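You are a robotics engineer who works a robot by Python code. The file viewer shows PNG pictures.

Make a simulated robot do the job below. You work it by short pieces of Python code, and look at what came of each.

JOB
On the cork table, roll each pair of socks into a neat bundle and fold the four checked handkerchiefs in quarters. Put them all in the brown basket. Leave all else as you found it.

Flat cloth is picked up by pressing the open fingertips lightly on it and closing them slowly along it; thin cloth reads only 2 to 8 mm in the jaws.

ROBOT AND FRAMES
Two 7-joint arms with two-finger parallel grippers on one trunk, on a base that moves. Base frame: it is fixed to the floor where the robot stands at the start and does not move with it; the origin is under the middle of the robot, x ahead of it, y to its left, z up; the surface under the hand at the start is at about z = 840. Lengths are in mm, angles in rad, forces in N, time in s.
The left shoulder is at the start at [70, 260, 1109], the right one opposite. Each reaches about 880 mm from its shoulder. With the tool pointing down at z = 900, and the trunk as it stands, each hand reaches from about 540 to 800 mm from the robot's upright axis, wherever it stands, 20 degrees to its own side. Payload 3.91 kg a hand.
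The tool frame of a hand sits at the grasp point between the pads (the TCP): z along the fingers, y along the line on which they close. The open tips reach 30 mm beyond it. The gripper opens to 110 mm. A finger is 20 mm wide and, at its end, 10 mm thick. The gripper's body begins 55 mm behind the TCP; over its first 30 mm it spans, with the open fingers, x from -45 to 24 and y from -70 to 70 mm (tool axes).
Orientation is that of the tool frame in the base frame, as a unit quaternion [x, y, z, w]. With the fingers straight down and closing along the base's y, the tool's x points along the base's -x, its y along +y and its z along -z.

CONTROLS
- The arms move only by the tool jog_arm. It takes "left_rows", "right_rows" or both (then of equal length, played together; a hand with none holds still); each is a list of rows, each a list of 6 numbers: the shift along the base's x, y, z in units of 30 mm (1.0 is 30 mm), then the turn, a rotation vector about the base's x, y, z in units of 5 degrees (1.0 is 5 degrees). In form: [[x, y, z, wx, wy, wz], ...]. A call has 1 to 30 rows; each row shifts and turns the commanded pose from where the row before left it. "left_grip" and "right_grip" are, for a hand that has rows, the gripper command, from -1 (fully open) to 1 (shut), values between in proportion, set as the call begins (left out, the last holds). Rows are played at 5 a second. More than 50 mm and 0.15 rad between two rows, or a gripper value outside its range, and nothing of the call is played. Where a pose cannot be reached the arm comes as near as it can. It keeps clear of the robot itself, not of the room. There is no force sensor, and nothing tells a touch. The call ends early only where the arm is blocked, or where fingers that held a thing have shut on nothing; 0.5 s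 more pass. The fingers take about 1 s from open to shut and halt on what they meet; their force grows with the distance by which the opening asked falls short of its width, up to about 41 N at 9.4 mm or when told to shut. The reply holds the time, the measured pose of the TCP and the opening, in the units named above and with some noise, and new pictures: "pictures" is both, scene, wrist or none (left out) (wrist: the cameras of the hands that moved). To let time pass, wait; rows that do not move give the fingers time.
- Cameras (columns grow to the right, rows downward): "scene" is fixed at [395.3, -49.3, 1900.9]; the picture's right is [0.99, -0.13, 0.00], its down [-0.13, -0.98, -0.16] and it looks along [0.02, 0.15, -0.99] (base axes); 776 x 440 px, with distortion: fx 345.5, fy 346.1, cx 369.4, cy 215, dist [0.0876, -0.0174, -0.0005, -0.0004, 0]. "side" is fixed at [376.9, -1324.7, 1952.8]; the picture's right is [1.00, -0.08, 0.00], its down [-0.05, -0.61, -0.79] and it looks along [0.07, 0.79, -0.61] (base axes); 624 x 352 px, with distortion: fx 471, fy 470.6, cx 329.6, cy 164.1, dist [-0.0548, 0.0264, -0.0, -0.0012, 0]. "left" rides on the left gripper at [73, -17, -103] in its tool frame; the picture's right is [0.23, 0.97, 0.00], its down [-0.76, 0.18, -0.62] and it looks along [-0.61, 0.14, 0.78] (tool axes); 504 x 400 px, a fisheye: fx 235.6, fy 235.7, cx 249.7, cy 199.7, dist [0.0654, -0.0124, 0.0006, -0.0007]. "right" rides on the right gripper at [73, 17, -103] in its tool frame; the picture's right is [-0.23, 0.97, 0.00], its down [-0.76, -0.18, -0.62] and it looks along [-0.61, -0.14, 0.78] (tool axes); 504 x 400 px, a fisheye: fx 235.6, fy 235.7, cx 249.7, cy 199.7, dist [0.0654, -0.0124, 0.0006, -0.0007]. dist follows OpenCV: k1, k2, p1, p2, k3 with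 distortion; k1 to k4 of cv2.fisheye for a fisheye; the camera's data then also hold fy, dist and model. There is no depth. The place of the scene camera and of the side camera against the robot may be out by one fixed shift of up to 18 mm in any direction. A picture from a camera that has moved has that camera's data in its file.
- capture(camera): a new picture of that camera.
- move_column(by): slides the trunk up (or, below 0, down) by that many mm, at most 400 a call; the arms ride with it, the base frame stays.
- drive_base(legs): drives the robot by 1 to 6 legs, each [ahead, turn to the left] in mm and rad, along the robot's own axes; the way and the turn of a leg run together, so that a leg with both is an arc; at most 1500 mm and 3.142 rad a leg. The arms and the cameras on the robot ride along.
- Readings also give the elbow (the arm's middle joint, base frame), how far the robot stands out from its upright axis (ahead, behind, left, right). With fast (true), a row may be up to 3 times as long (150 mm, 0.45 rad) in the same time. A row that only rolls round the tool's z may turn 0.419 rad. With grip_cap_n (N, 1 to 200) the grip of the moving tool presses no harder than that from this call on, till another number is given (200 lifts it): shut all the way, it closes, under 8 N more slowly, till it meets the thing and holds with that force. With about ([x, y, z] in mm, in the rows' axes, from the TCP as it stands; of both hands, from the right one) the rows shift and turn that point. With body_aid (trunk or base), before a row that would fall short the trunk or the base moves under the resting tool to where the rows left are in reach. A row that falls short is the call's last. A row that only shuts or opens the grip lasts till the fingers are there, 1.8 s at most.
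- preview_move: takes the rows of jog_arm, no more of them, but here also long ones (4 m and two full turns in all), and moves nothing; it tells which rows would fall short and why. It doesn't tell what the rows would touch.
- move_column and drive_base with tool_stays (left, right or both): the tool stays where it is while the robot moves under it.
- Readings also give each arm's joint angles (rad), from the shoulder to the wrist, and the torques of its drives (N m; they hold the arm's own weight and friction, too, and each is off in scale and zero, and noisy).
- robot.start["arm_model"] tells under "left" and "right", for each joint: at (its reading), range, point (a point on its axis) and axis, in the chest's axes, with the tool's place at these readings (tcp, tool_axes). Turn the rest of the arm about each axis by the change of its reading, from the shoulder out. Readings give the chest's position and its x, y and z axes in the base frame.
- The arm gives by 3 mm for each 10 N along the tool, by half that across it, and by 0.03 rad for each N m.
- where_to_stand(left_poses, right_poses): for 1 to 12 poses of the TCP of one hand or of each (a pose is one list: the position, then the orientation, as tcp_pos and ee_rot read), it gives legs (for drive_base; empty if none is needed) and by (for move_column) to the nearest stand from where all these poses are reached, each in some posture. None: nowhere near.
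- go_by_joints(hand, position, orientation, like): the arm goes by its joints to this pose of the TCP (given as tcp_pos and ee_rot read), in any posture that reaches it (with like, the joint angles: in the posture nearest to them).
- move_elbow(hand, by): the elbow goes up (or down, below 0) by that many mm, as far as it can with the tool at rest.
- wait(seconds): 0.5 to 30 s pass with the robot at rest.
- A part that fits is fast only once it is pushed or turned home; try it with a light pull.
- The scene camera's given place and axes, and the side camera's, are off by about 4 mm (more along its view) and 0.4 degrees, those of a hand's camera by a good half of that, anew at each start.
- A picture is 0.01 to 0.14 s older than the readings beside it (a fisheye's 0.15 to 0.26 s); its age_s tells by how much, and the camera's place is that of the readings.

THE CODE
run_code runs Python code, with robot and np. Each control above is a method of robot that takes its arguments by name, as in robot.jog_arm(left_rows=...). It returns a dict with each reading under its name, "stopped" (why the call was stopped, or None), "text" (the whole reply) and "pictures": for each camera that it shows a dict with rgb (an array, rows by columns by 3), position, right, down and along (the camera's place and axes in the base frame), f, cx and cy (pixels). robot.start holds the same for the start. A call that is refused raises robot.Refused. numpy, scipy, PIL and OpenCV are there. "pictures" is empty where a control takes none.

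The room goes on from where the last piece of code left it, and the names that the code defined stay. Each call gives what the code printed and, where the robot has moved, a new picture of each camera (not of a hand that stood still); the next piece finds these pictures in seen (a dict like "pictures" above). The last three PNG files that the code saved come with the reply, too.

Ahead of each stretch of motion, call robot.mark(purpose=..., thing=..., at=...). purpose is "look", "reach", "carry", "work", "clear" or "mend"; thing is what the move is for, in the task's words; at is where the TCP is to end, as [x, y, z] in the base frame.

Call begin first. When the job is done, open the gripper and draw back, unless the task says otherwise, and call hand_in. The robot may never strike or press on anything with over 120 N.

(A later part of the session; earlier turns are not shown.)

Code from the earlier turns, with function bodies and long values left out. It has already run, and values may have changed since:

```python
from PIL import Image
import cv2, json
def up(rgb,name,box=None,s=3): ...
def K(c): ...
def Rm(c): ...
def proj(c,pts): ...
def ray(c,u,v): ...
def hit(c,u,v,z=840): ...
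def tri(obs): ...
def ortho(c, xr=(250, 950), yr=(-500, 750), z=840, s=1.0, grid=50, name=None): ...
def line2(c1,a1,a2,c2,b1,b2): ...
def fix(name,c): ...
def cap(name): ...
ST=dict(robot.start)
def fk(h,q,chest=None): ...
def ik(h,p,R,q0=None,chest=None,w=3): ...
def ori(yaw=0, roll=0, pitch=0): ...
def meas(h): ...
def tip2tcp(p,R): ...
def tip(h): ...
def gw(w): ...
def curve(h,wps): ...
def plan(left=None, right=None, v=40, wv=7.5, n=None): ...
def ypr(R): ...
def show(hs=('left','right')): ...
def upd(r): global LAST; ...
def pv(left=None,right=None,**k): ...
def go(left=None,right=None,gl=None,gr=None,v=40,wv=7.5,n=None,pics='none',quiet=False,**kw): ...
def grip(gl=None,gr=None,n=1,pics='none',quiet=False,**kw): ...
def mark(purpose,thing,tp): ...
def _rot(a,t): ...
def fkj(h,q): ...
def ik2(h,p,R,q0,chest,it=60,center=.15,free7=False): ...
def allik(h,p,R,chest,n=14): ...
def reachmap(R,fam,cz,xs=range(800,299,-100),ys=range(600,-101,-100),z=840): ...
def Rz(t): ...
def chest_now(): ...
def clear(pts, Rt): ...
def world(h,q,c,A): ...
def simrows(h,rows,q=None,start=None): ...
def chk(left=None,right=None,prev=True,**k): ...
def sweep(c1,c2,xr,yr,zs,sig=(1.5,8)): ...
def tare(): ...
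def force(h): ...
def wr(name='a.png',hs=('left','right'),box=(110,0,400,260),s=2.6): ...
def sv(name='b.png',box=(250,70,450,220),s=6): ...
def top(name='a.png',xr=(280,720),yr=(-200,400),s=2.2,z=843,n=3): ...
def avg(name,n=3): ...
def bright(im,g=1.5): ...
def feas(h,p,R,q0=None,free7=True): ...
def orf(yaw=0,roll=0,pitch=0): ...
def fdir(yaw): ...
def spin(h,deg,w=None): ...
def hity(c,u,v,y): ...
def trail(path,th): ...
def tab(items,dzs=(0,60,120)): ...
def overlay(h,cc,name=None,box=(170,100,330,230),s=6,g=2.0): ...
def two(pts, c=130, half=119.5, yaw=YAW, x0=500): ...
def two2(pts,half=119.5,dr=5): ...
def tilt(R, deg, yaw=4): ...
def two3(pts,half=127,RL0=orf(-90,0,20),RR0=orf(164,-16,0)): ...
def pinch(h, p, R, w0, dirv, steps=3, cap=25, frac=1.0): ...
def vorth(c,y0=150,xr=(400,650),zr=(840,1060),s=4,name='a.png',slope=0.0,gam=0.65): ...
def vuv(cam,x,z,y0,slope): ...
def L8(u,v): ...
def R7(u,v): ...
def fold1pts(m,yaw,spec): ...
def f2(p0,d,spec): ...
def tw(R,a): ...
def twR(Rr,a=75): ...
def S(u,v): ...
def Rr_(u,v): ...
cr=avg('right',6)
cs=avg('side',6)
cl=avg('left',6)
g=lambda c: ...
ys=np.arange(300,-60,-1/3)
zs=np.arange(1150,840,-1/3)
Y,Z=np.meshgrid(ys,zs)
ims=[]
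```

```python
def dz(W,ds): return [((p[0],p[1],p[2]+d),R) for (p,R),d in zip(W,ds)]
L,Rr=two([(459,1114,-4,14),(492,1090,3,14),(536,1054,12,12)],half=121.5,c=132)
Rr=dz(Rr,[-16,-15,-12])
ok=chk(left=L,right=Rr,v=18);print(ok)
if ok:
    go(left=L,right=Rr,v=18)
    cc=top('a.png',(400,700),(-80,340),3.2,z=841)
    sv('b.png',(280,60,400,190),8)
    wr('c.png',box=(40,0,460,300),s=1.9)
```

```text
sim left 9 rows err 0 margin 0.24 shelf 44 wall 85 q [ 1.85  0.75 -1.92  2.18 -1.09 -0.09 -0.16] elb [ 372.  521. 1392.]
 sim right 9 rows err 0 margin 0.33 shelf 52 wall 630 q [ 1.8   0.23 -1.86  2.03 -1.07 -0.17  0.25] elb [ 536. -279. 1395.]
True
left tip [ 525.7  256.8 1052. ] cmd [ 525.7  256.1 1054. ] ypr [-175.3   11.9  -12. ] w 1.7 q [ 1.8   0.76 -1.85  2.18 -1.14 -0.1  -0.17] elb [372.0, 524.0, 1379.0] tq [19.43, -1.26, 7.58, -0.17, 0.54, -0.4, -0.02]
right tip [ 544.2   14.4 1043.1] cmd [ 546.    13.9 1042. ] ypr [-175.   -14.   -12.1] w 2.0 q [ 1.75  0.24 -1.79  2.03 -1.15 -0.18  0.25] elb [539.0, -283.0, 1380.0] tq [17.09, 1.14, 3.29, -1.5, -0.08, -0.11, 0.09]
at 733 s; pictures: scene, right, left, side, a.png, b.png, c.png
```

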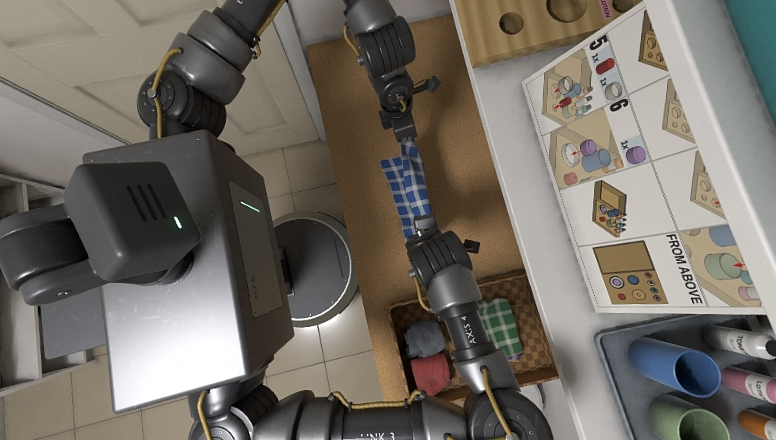

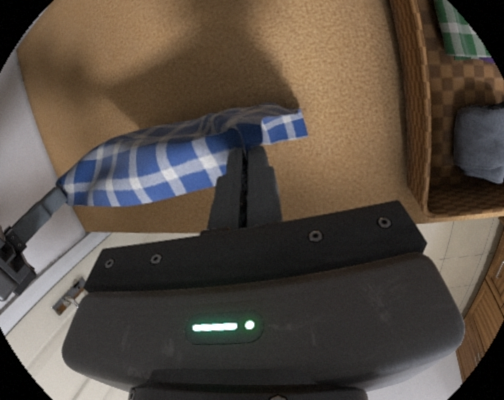

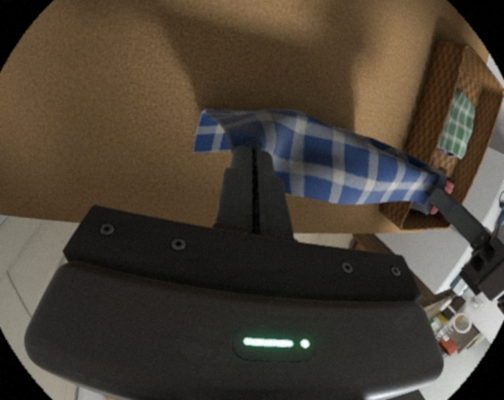

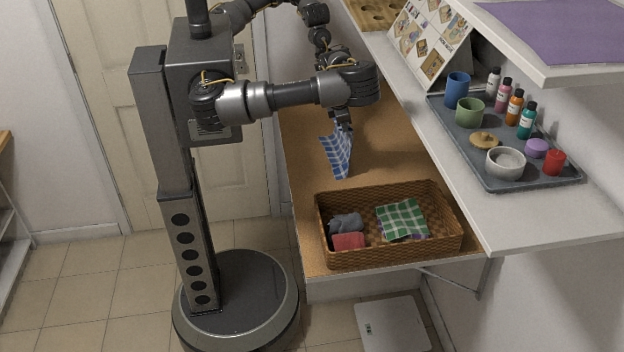

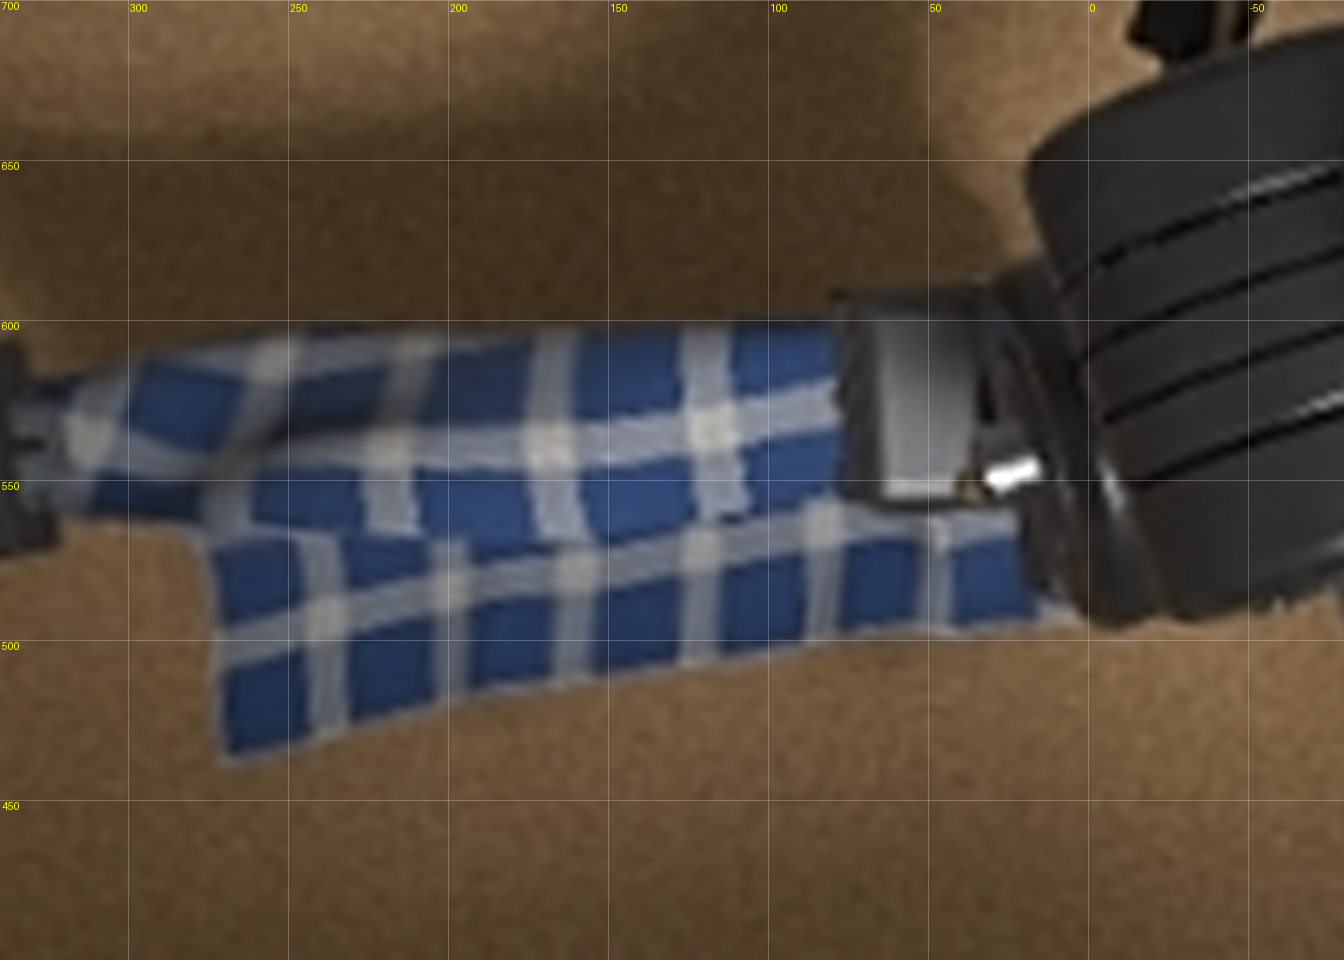

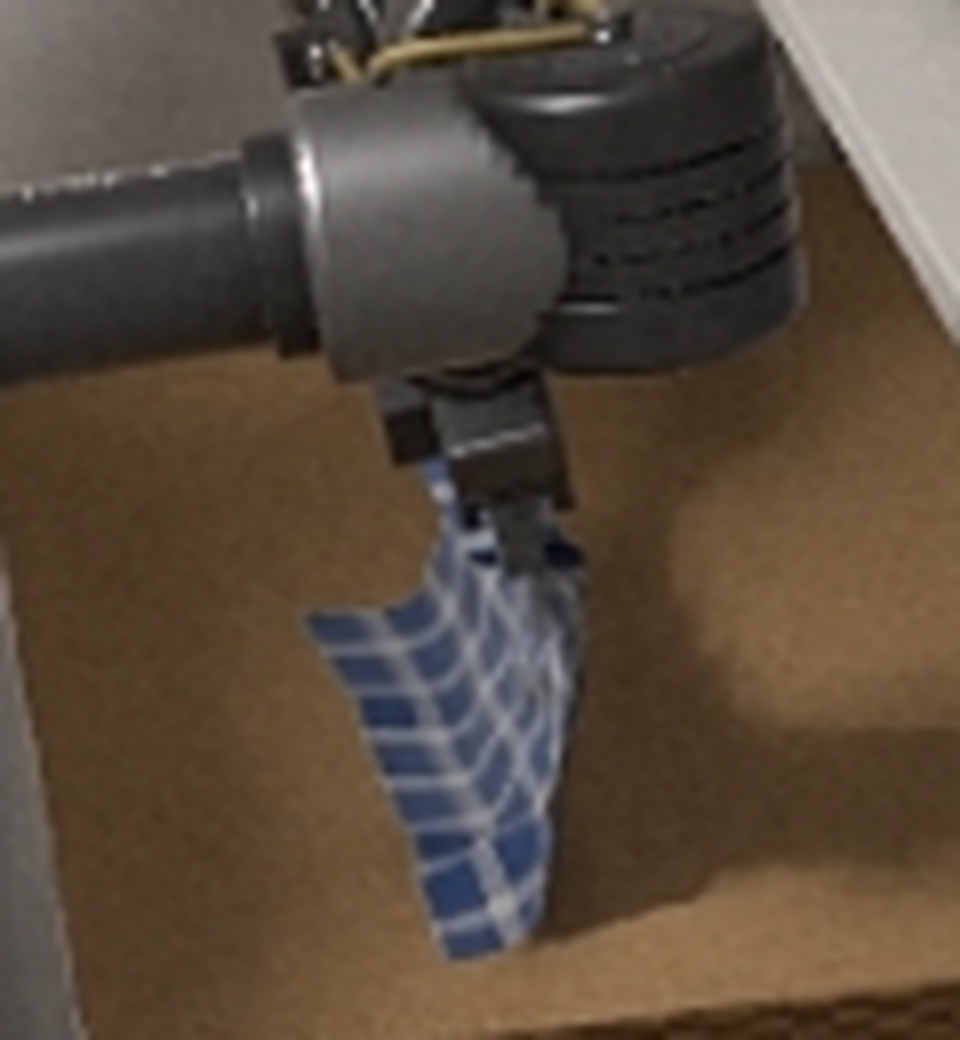

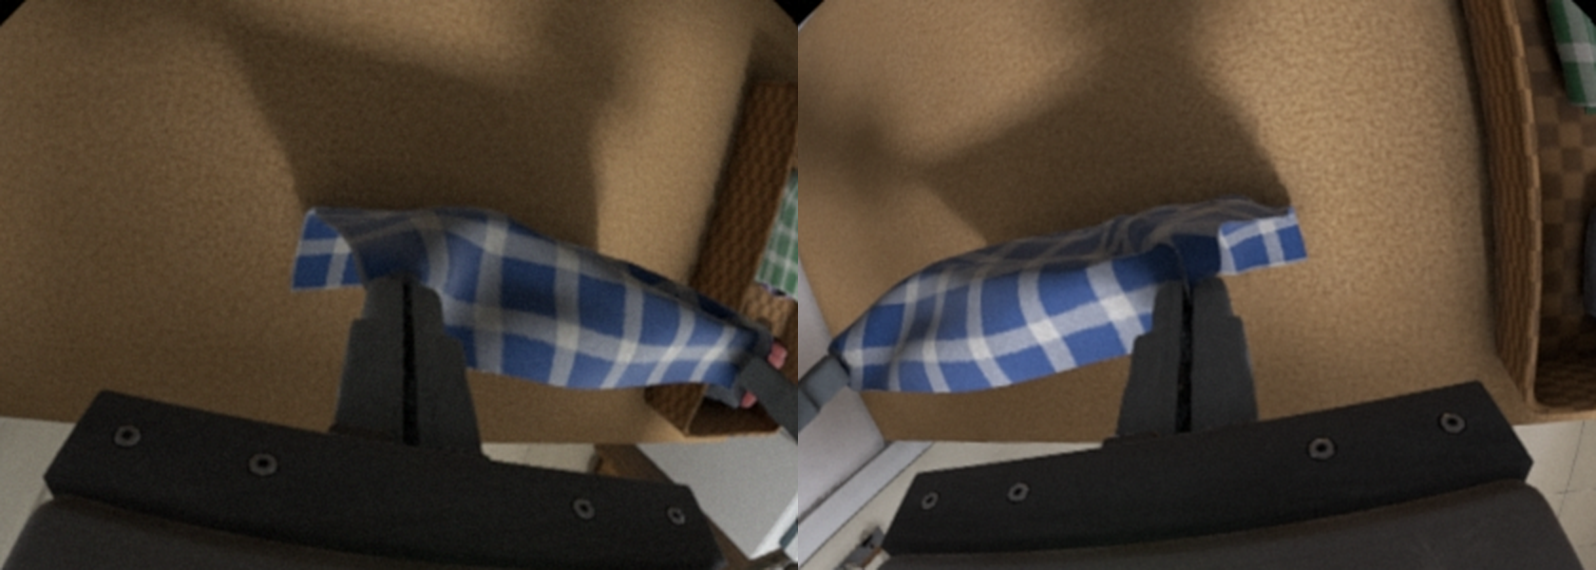

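```python
cl=avg('left');cr=avg('right')
a=ortho(cl,(430,590),(200,320),841,5,grid=10)
b=ortho(cr,(430,590),(-60,60),841,5,grid=10)
Image.fromarray(np.hstack([a,b])).save('a.png')
```

```text
at 733 s; pictures: a.png
```

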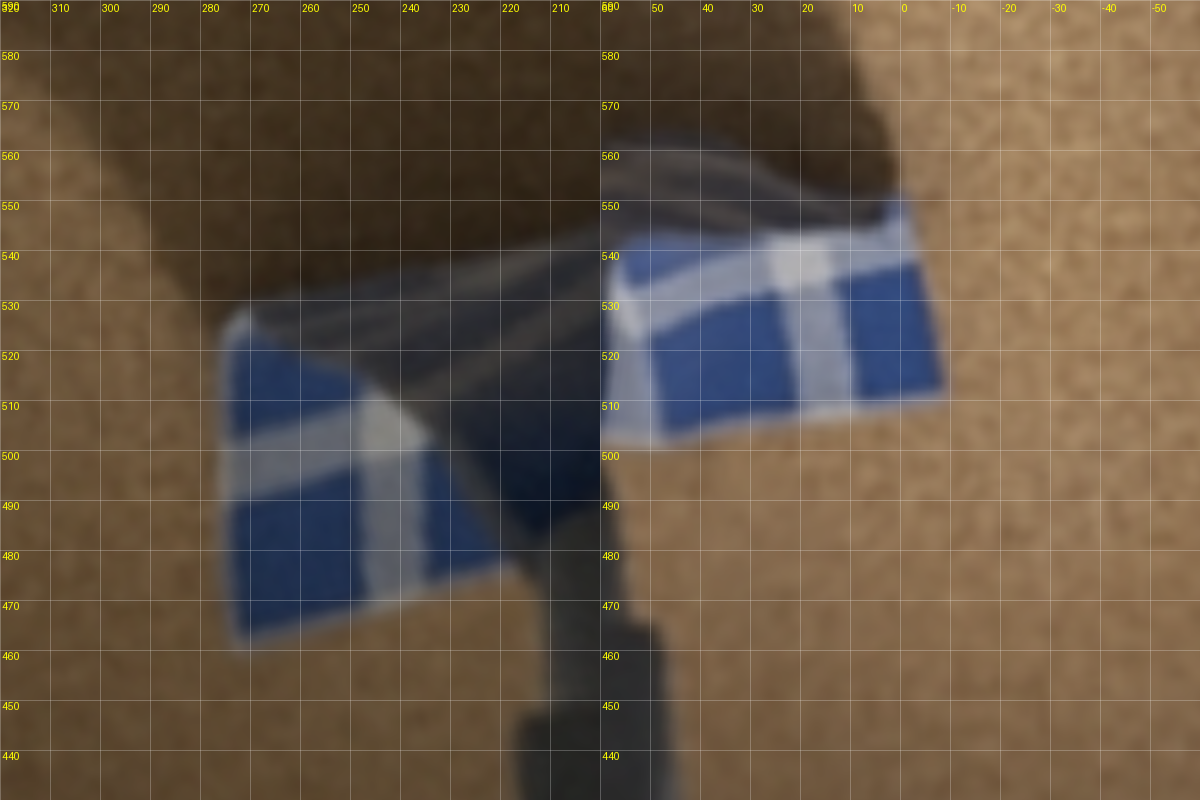

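```python
mid=(484,132.5);yaw=9.7
pts=fold1pts(mid,yaw,[(108,-2,1007,7.5,21,10),(152,-2,962,9,28,9),(135,-1,935,None,28,8),(80,1,900,None,27,7),(32,2,868,None,26,7)])
L,Rr=two2(pts,half=122)
Rr=dz(Rr,[-8,-4,-2,0,0])
ok=chk(left=L,right=Rr,v=20);print(ok)
if ok:
    mark('work','blue handkerchief',L[-1][0])
    go(left=L,right=Rr,v=20)
    cc=top('b.png',(420,700),(-80,340),3.2,z=843)
    cl=avg('left');cr=avg('right')
    a=ortho(cl,(430,660),(180,330),843,4,grid=10)
    b=ortho(cr,(430,660),(-60,90),843,4,grid=10)
    Image.fromarray(np.hstack([a,b])).save('a.png')
    sv('c.png',(290,100,400,195),9)
```

```text
sim left 16 rows err 0 margin 0.34 shelf 45 wall 98 q [ 1.33  0.68 -2.04  2.15 -0.87 -0.91 -0.25] elb [ 384.  503. 1232.]
 sim right 16 rows err 0 margin 0.34 shelf 39 wall 618 q [ 1.37  0.15 -2.04  1.9  -0.94 -0.81  0.02] elb [ 534. -251. 1231.]
True
left tip [495.  260.2 866.5] cmd [494.6 260.1 868. ] ypr [-170.3    6.9  -26.1] w 1.7 q [ 1.33  0.68 -2.05  2.14 -0.87 -0.92 -0.24] elb [386.0, 502.0, 1233.0] tq [18.67, 1.79, 6.36, 3.07, 0.31, -0.62, 0.0]
right tip [533.8  19.6 868.8] cmd [535.8  19.6 868. ] ypr [-170.1  -11.8  -26. ] w 2.0 q [ 1.37  0.14 -2.04  1.91 -0.95 -0.81  0.03] elb [534.0, -250.0, 1232.0] tq [16.49, 0.81, 2.94, 1.68, -0.01, -0.12, -0.06]
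at 737 s; pictures: scene, right, left, side, b.png, a.png, c.png
```

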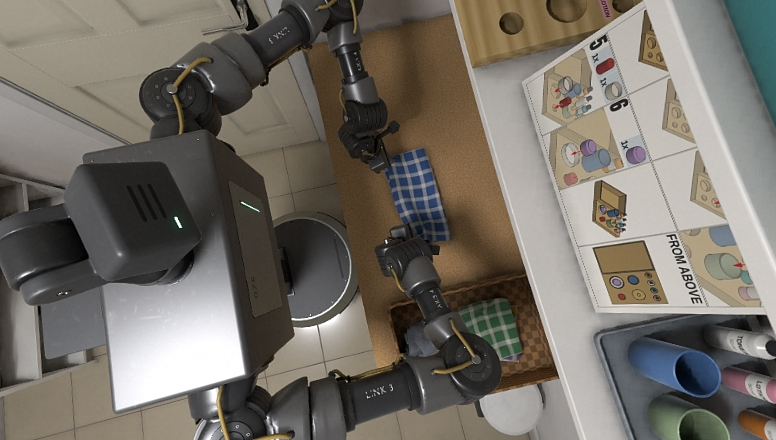

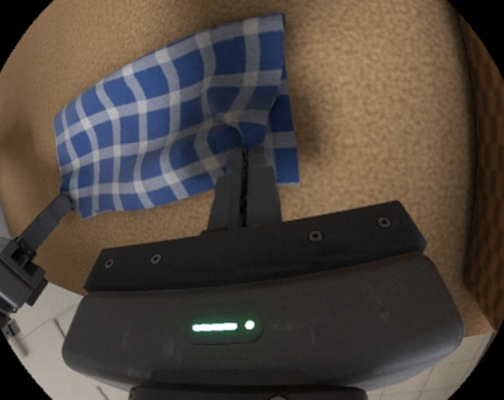

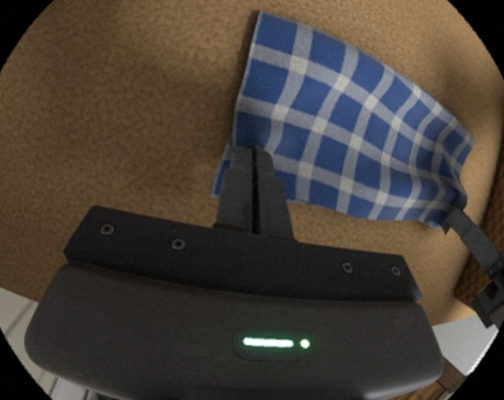

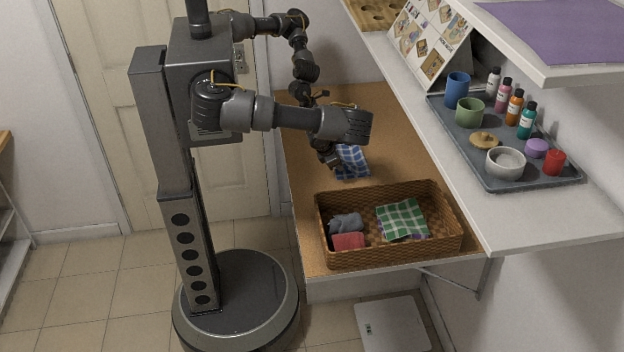

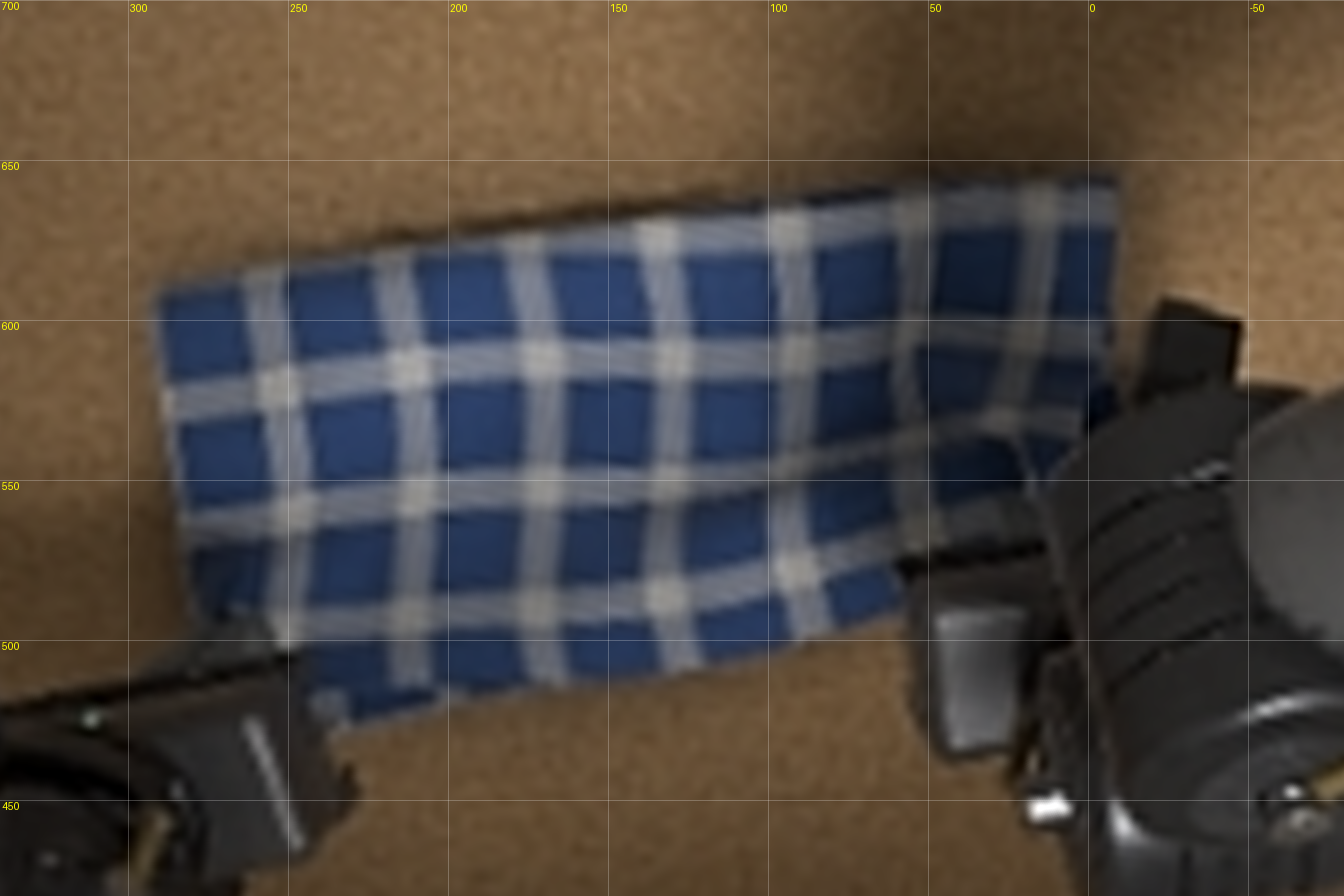

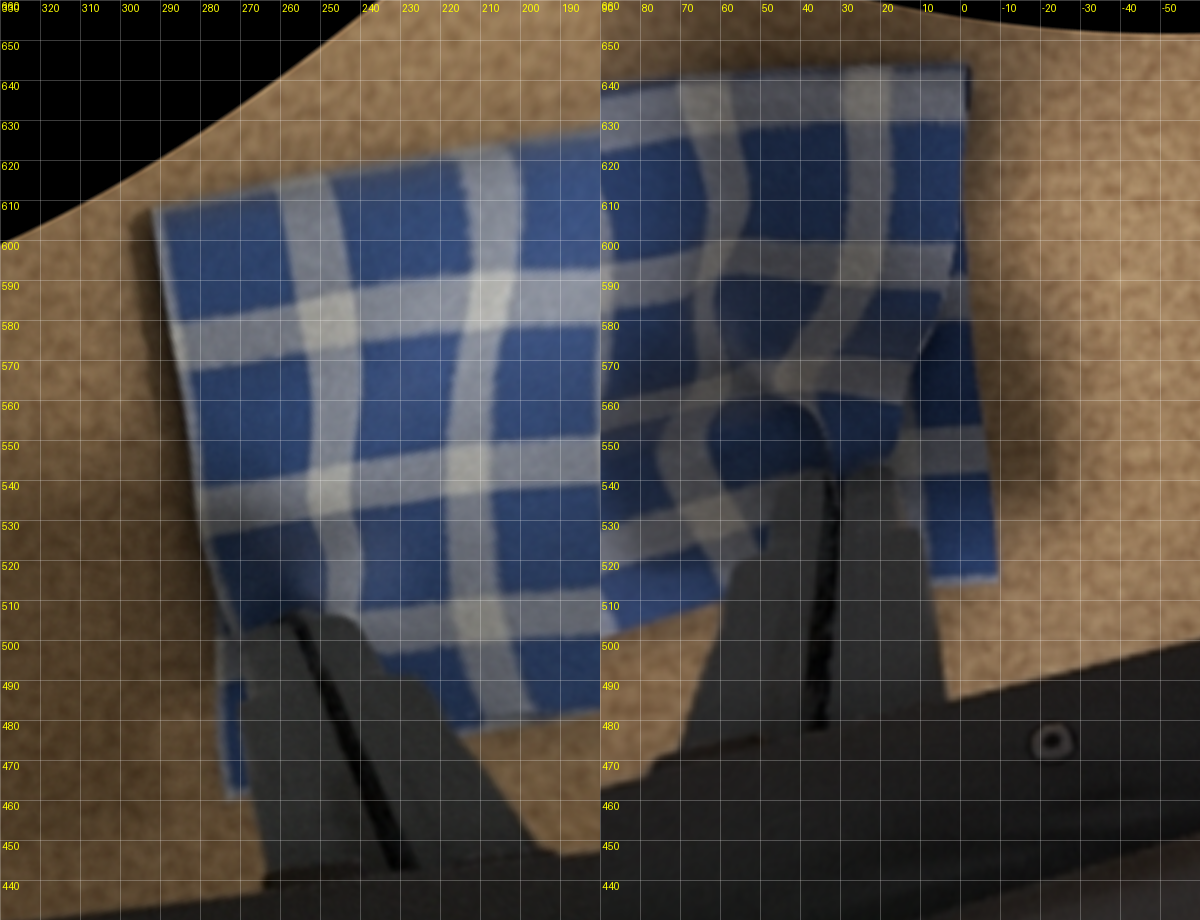

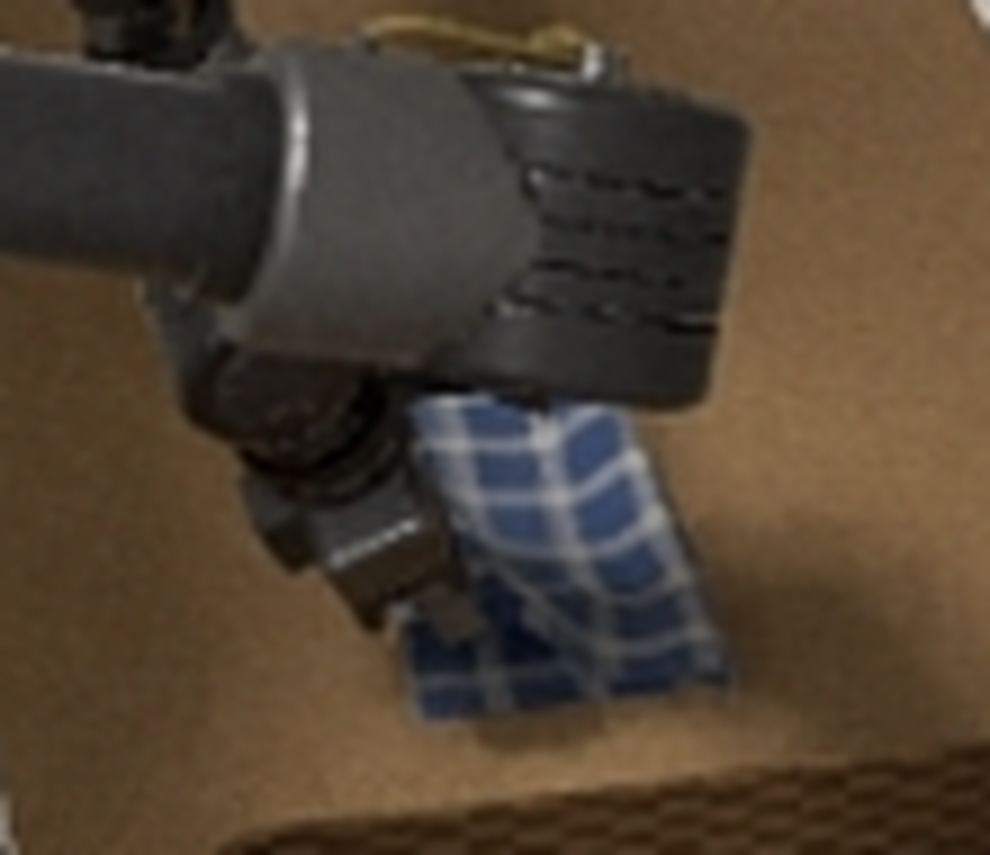

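```python
RLs=orf(9.7,-7,26);RRs=orf(9.7,12,26)
go(left=[((486,258,851),RLs)],right=[((535,18,851),RRs)],v=10,quiet=True)
mark('clear','blue handkerchief',(482,290,915))
grip(gl=16,gr=16,quiet=True)
L=[((483,276,859),RLs),((480,293,872),RLs),((484,292,915),orf(8,-6,21))]
Rr=[((538,0,859),RRs),((541,-17,872),RRs),((552,-48,930),orf(6,12,27))]
print(chk(left=L,right=Rr,v=15))
go(left=L,right=Rr,v=15)
cc=top('b.png',(420,700),(-80,340),3.2,z=843)
cl=avg('left');cr=avg('right')
a=ortho(cl,(430,660),(180,330),843,4,grid=10)
b=ortho(cr,(430,660),(-60,90),843,4,grid=10)
Image.fromarray(np.hstack([a,b])).save('a.png')
```

```text
sim left 9 rows err 0 margin 0.27 shelf 155 wall 80 q [ 1.48  0.79 -2.01  2.24 -1.01 -0.71 -0.21] elb [ 367.  532. 1280.]
 sim right 9 rows err 0 margin 0.39 shelf 62 wall 631 q [ 1.51  0.31 -2.01  2.12 -1.07 -0.78  0.18] elb [ 540. -310. 1285.]
True
left tip [483.4 292.6 912.9] cmd [484. 292. 915.] ypr [-171.9    6.1  -21.2] w 15.7 q [ 1.48  0.78 -2.03  2.24 -1.   -0.71 -0.22] elb [367.0, 532.0, 1280.0] tq [18.45, 0.66, 6.56, 3.23, 0.32, -0.44, 0.05]
right tip [550.4 -48.1 930.7] cmd [552. -48. 930.] ypr [-173.5  -12.3  -27.2] w 16.0 q [ 1.52  0.31 -2.03  2.13 -1.05 -0.78  0.18] elb [540.0, -310.0, 1289.0] tq [16.43, 1.25, 2.86, 1.4, -0.17, -0.17, 0.04]
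at 740 s; pictures: scene, right, left, side, b.png, a.png
```

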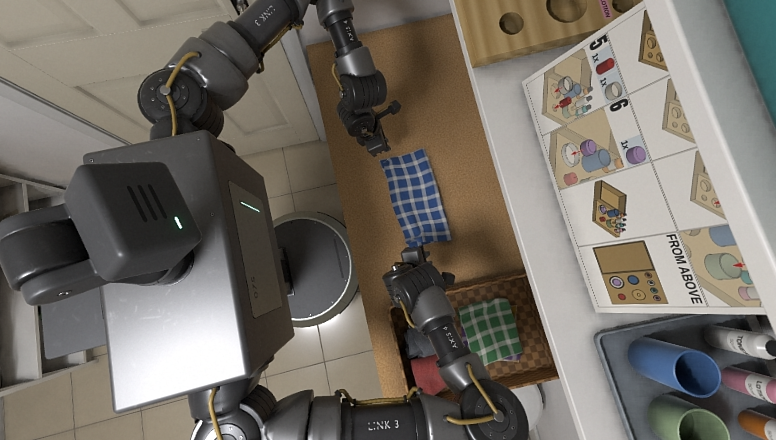

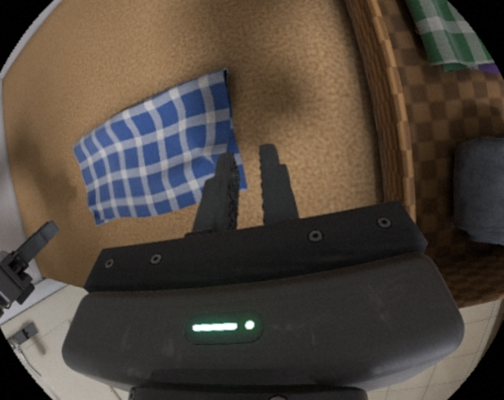

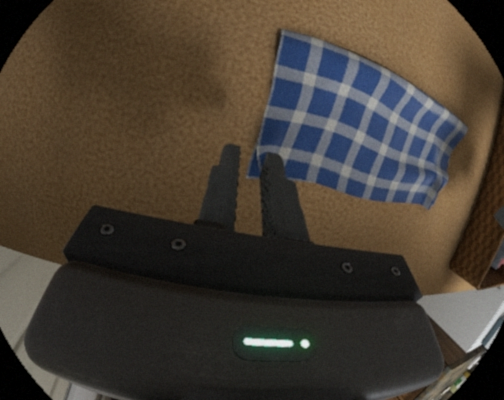

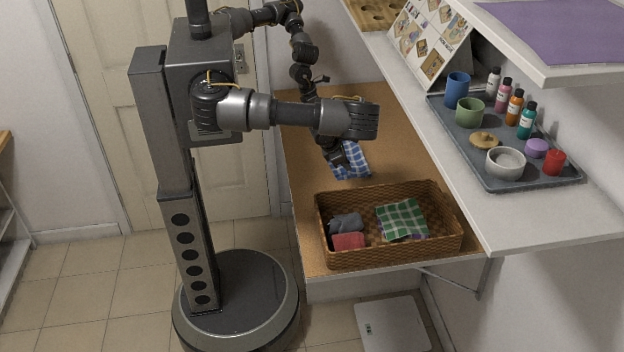

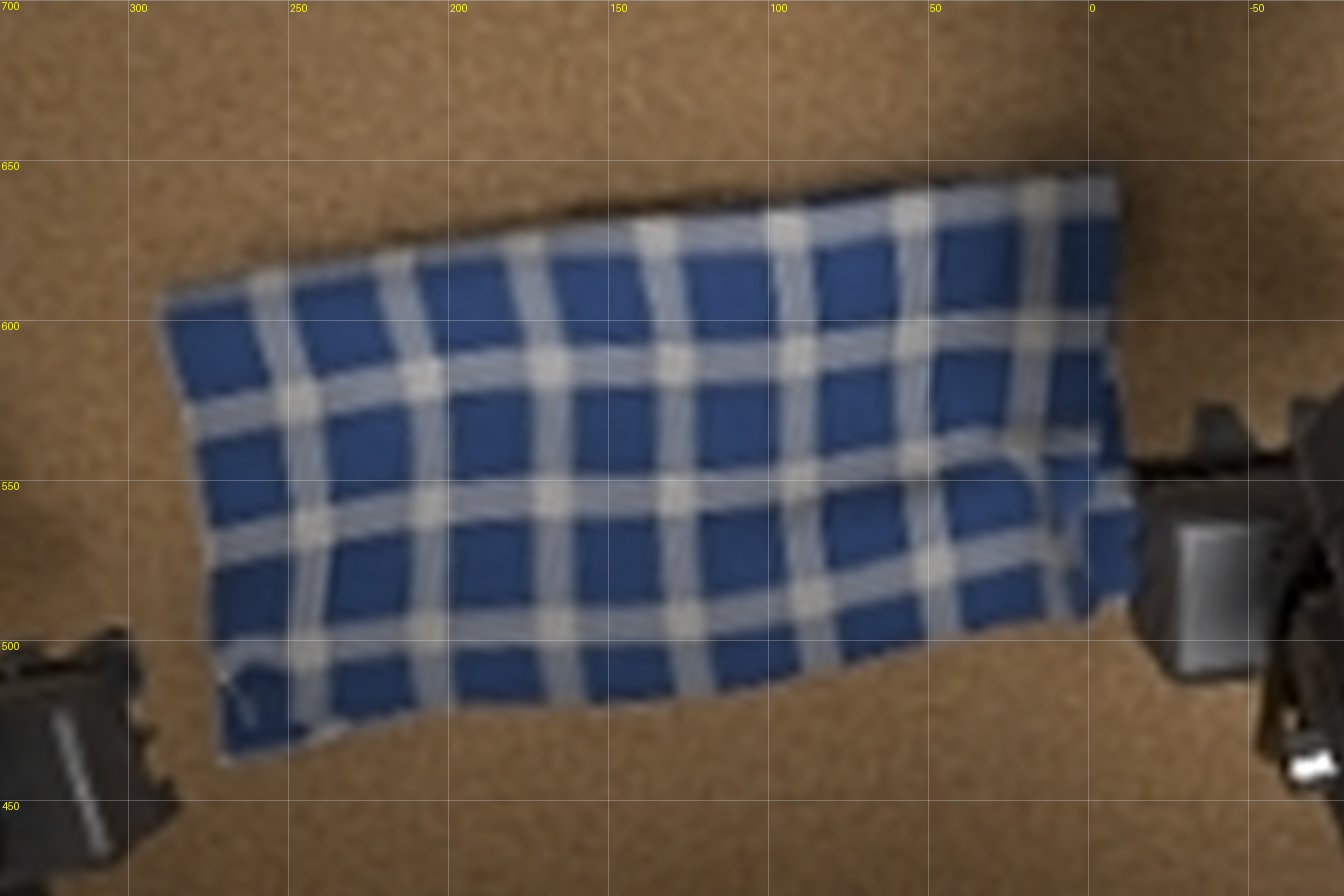

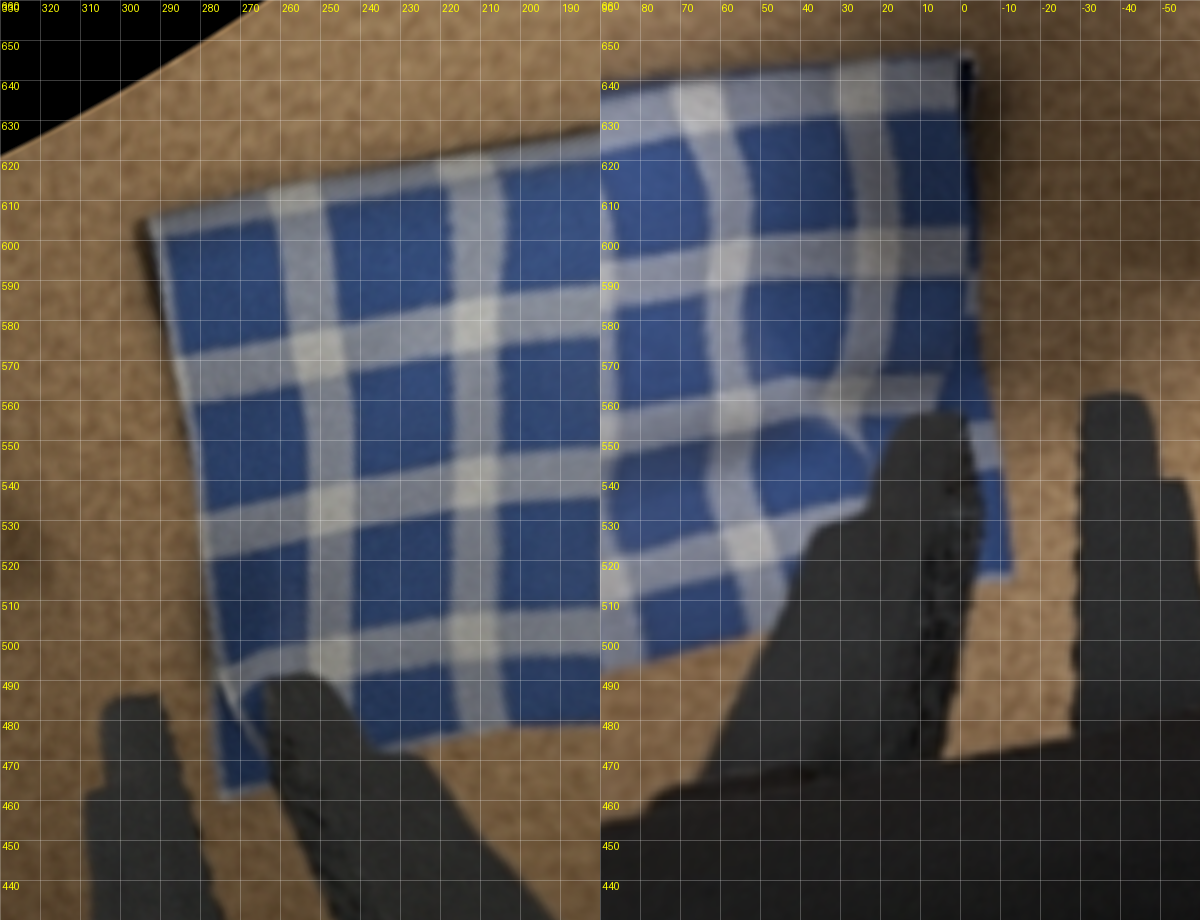

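```python
cl=avg('left',5);cr=avg('right',5)
Image.fromarray(np.hstack([np.array(Image.fromarray(g(cl)).crop((390,100,490,220)).resize((700,840),Image.LANCZOS)),np.array(Image.fromarray(g(cr)).crop((55,130,155,250)).resize((700,840),Image.LANCZOS))])).save('c.png')
RV=orf(6,2.5,0)
L=[((530,150,925),orf(7,-1,9)),((576,11,872),RV)]
Rr=[((580,-120,968),orf(2,15,28)),((595,-148,985),orf(0,16,28))]
if chk(left=L,right=Rr,v=32):
    mark('reach','blue handkerchief',(576,11,872))
    go(left=L,right=Rr,gl=42,v=32)
c=avg('left');ortho(c,(480,680),(-80,120),842,5,grid=20,name='a.png')
```

```text
sim left 11 rows err 0 margin 0.19 shelf 56 wall 112 q [ 1.47 -0.21 -2.05  1.16 -1.16  0.08 -0.16] elb [ 480.  188. 1269.]
 sim right 11 rows err 0 margin 0.29 shelf 64 wall 699 q [ 1.63  0.68 -1.99  2.22 -0.94 -0.68 -0.02] elb [ 498. -443. 1325.]
left tip [575.7  11.5 869.6] cmd [576.  11. 872.] ypr [-1.742e+02 -2.300e+00  1.000e-01] w 41.7 q [ 1.44 -0.2  -2.    1.14 -1.19  0.04 -0.19] elb [479.0, 192.1, 1260.0] tq [24.42, -0.49, 6.65, 0.34, 0.06, -0.28, 0.07]
right tip [ 593.2 -148.   986.4] cmd [ 595. -148.  985.] ypr [-179.5  -15.7  -28.2] w 16.0 q [ 1.64  0.68 -2.    2.23 -0.94 -0.68 -0.02] elb [498.0, -442.0, 1328.0] tq [14.87, 0.6, 3.01, 0.64, 0.18, -0.23, 0.04]
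at 743 s; pictures: scene, right, left, side, c.png, a.png
```

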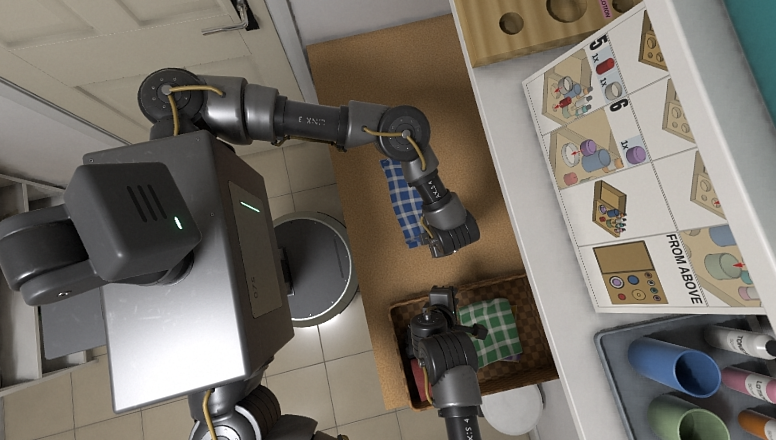

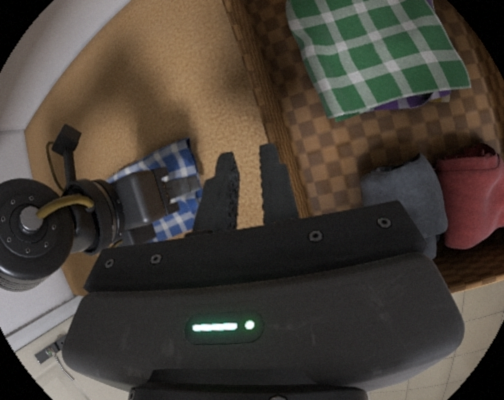

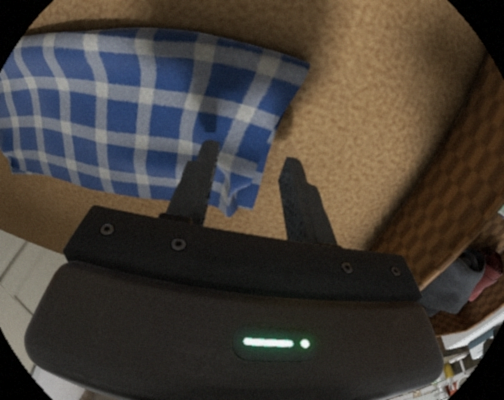

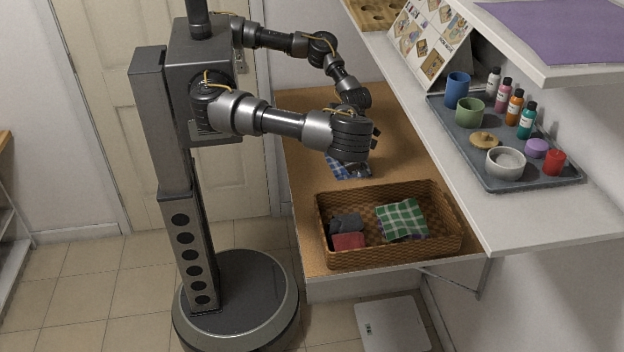

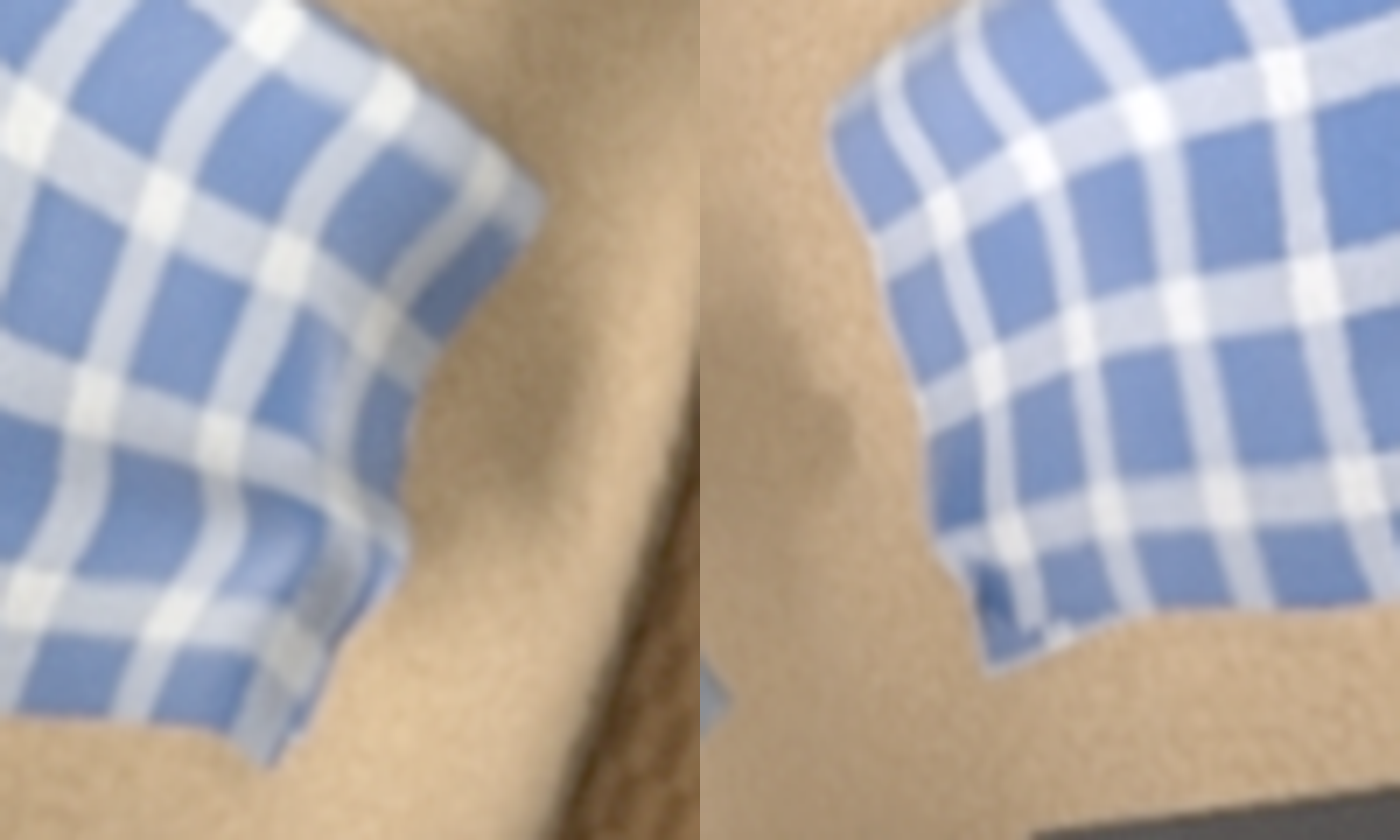

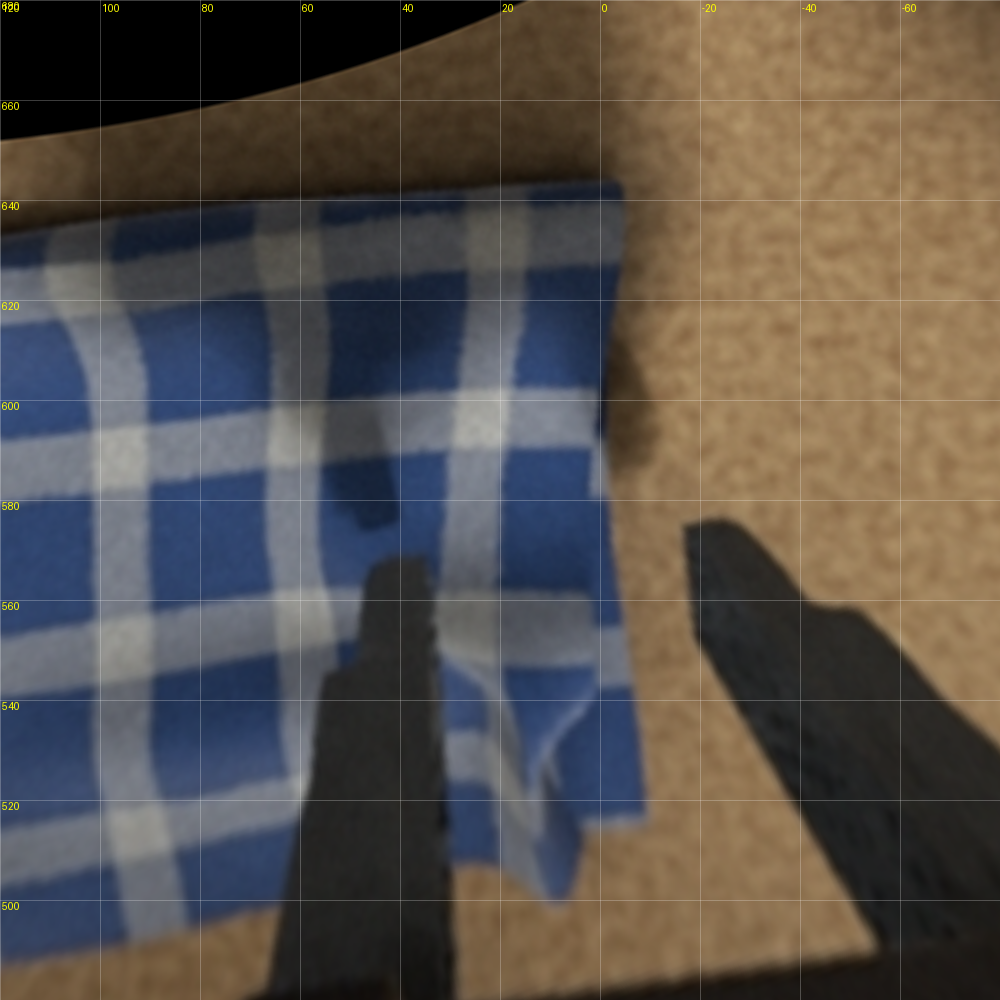

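```python
p=(578,16,838.5)
mark('reach','blue handkerchief',p)
go(left=[((578,16,852),RV),(p,RV)],v=14)
p0=pinch('left',p,RV,42,(-0.105,0.995))
print(p0)
if 2.5<ST['left_gripper_width']<7:
    d=np.array([534,283.])-p0[:2];dist=np.linalg.norm(d);d/=dist;print(d,dist)
    W=f2(p0,d,[(7,875,6,6,0),(35,915,6,7,0),(92,946,6,0,1),(148,936,6,-20,1),(193,900,6,-38,0),(214,868,6,-46,0)])
    if chk(left=W,v=22):
        mark('work','blue handkerchief',W[-1][0])
        go(left=W[:3],v=22)
        c=avg('left');ortho(c,(440,660),(60,320),843,4,grid=20,name='b.png')
wr('a.png',('left','right'),box=(0,0,400,300),s=2.2)
```

```text
left tip [578.5  16.4 841. ] cmd [578.   16.  838.5] ypr [-174.    -2.    -0.3] w 41.3 q [ 1.39 -0.21 -2.03  1.08 -1.14  0.02 -0.24] elb [475.0, 190.0, 1239.0] tq [19.4, -1.11, 4.75, 0.37, 0.44, -0.4, 0.11]
left tip [576.6  34.  840.6] cmd [575.8  36.9 838.5] ypr [-1.742e+02 -1.900e+00 -1.000e-01] w 3.4 q [ 1.39 -0.15 -2.03  1.14 -1.14  0.   -0.24] elb [478.0, 210.0, 1241.0] tq [19.28, 1.48, 2.74, -0.43, -1.21, -0.43, -0.03]
[575.795  36.895 838.5  ]
[-0.16742866  0.98588419] 249.62871038804812
 sim left 15 rows err 0 margin 0.19 shelf 30 wall 75 q [ 1.22  0.84 -1.88  1.55 -0.47  0.41 -0.84] elb [ 335.  542. 1217.]
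left tip [560.4 128.8 943.2] cmd [560.4 127.6 946. ] ypr [-174.2   -0.2   -1. ] w 3.5 q [ 1.63  0.17 -1.98  1.66 -1.17  0.01 -0.09] elb [482.0, 331.0, 1331.0] tq [23.72, 0.7, 7.35, 0.28, 0.16, -0.26, 0.0]
at 750 s; pictures: scene, left, side, b.png, a.png
```

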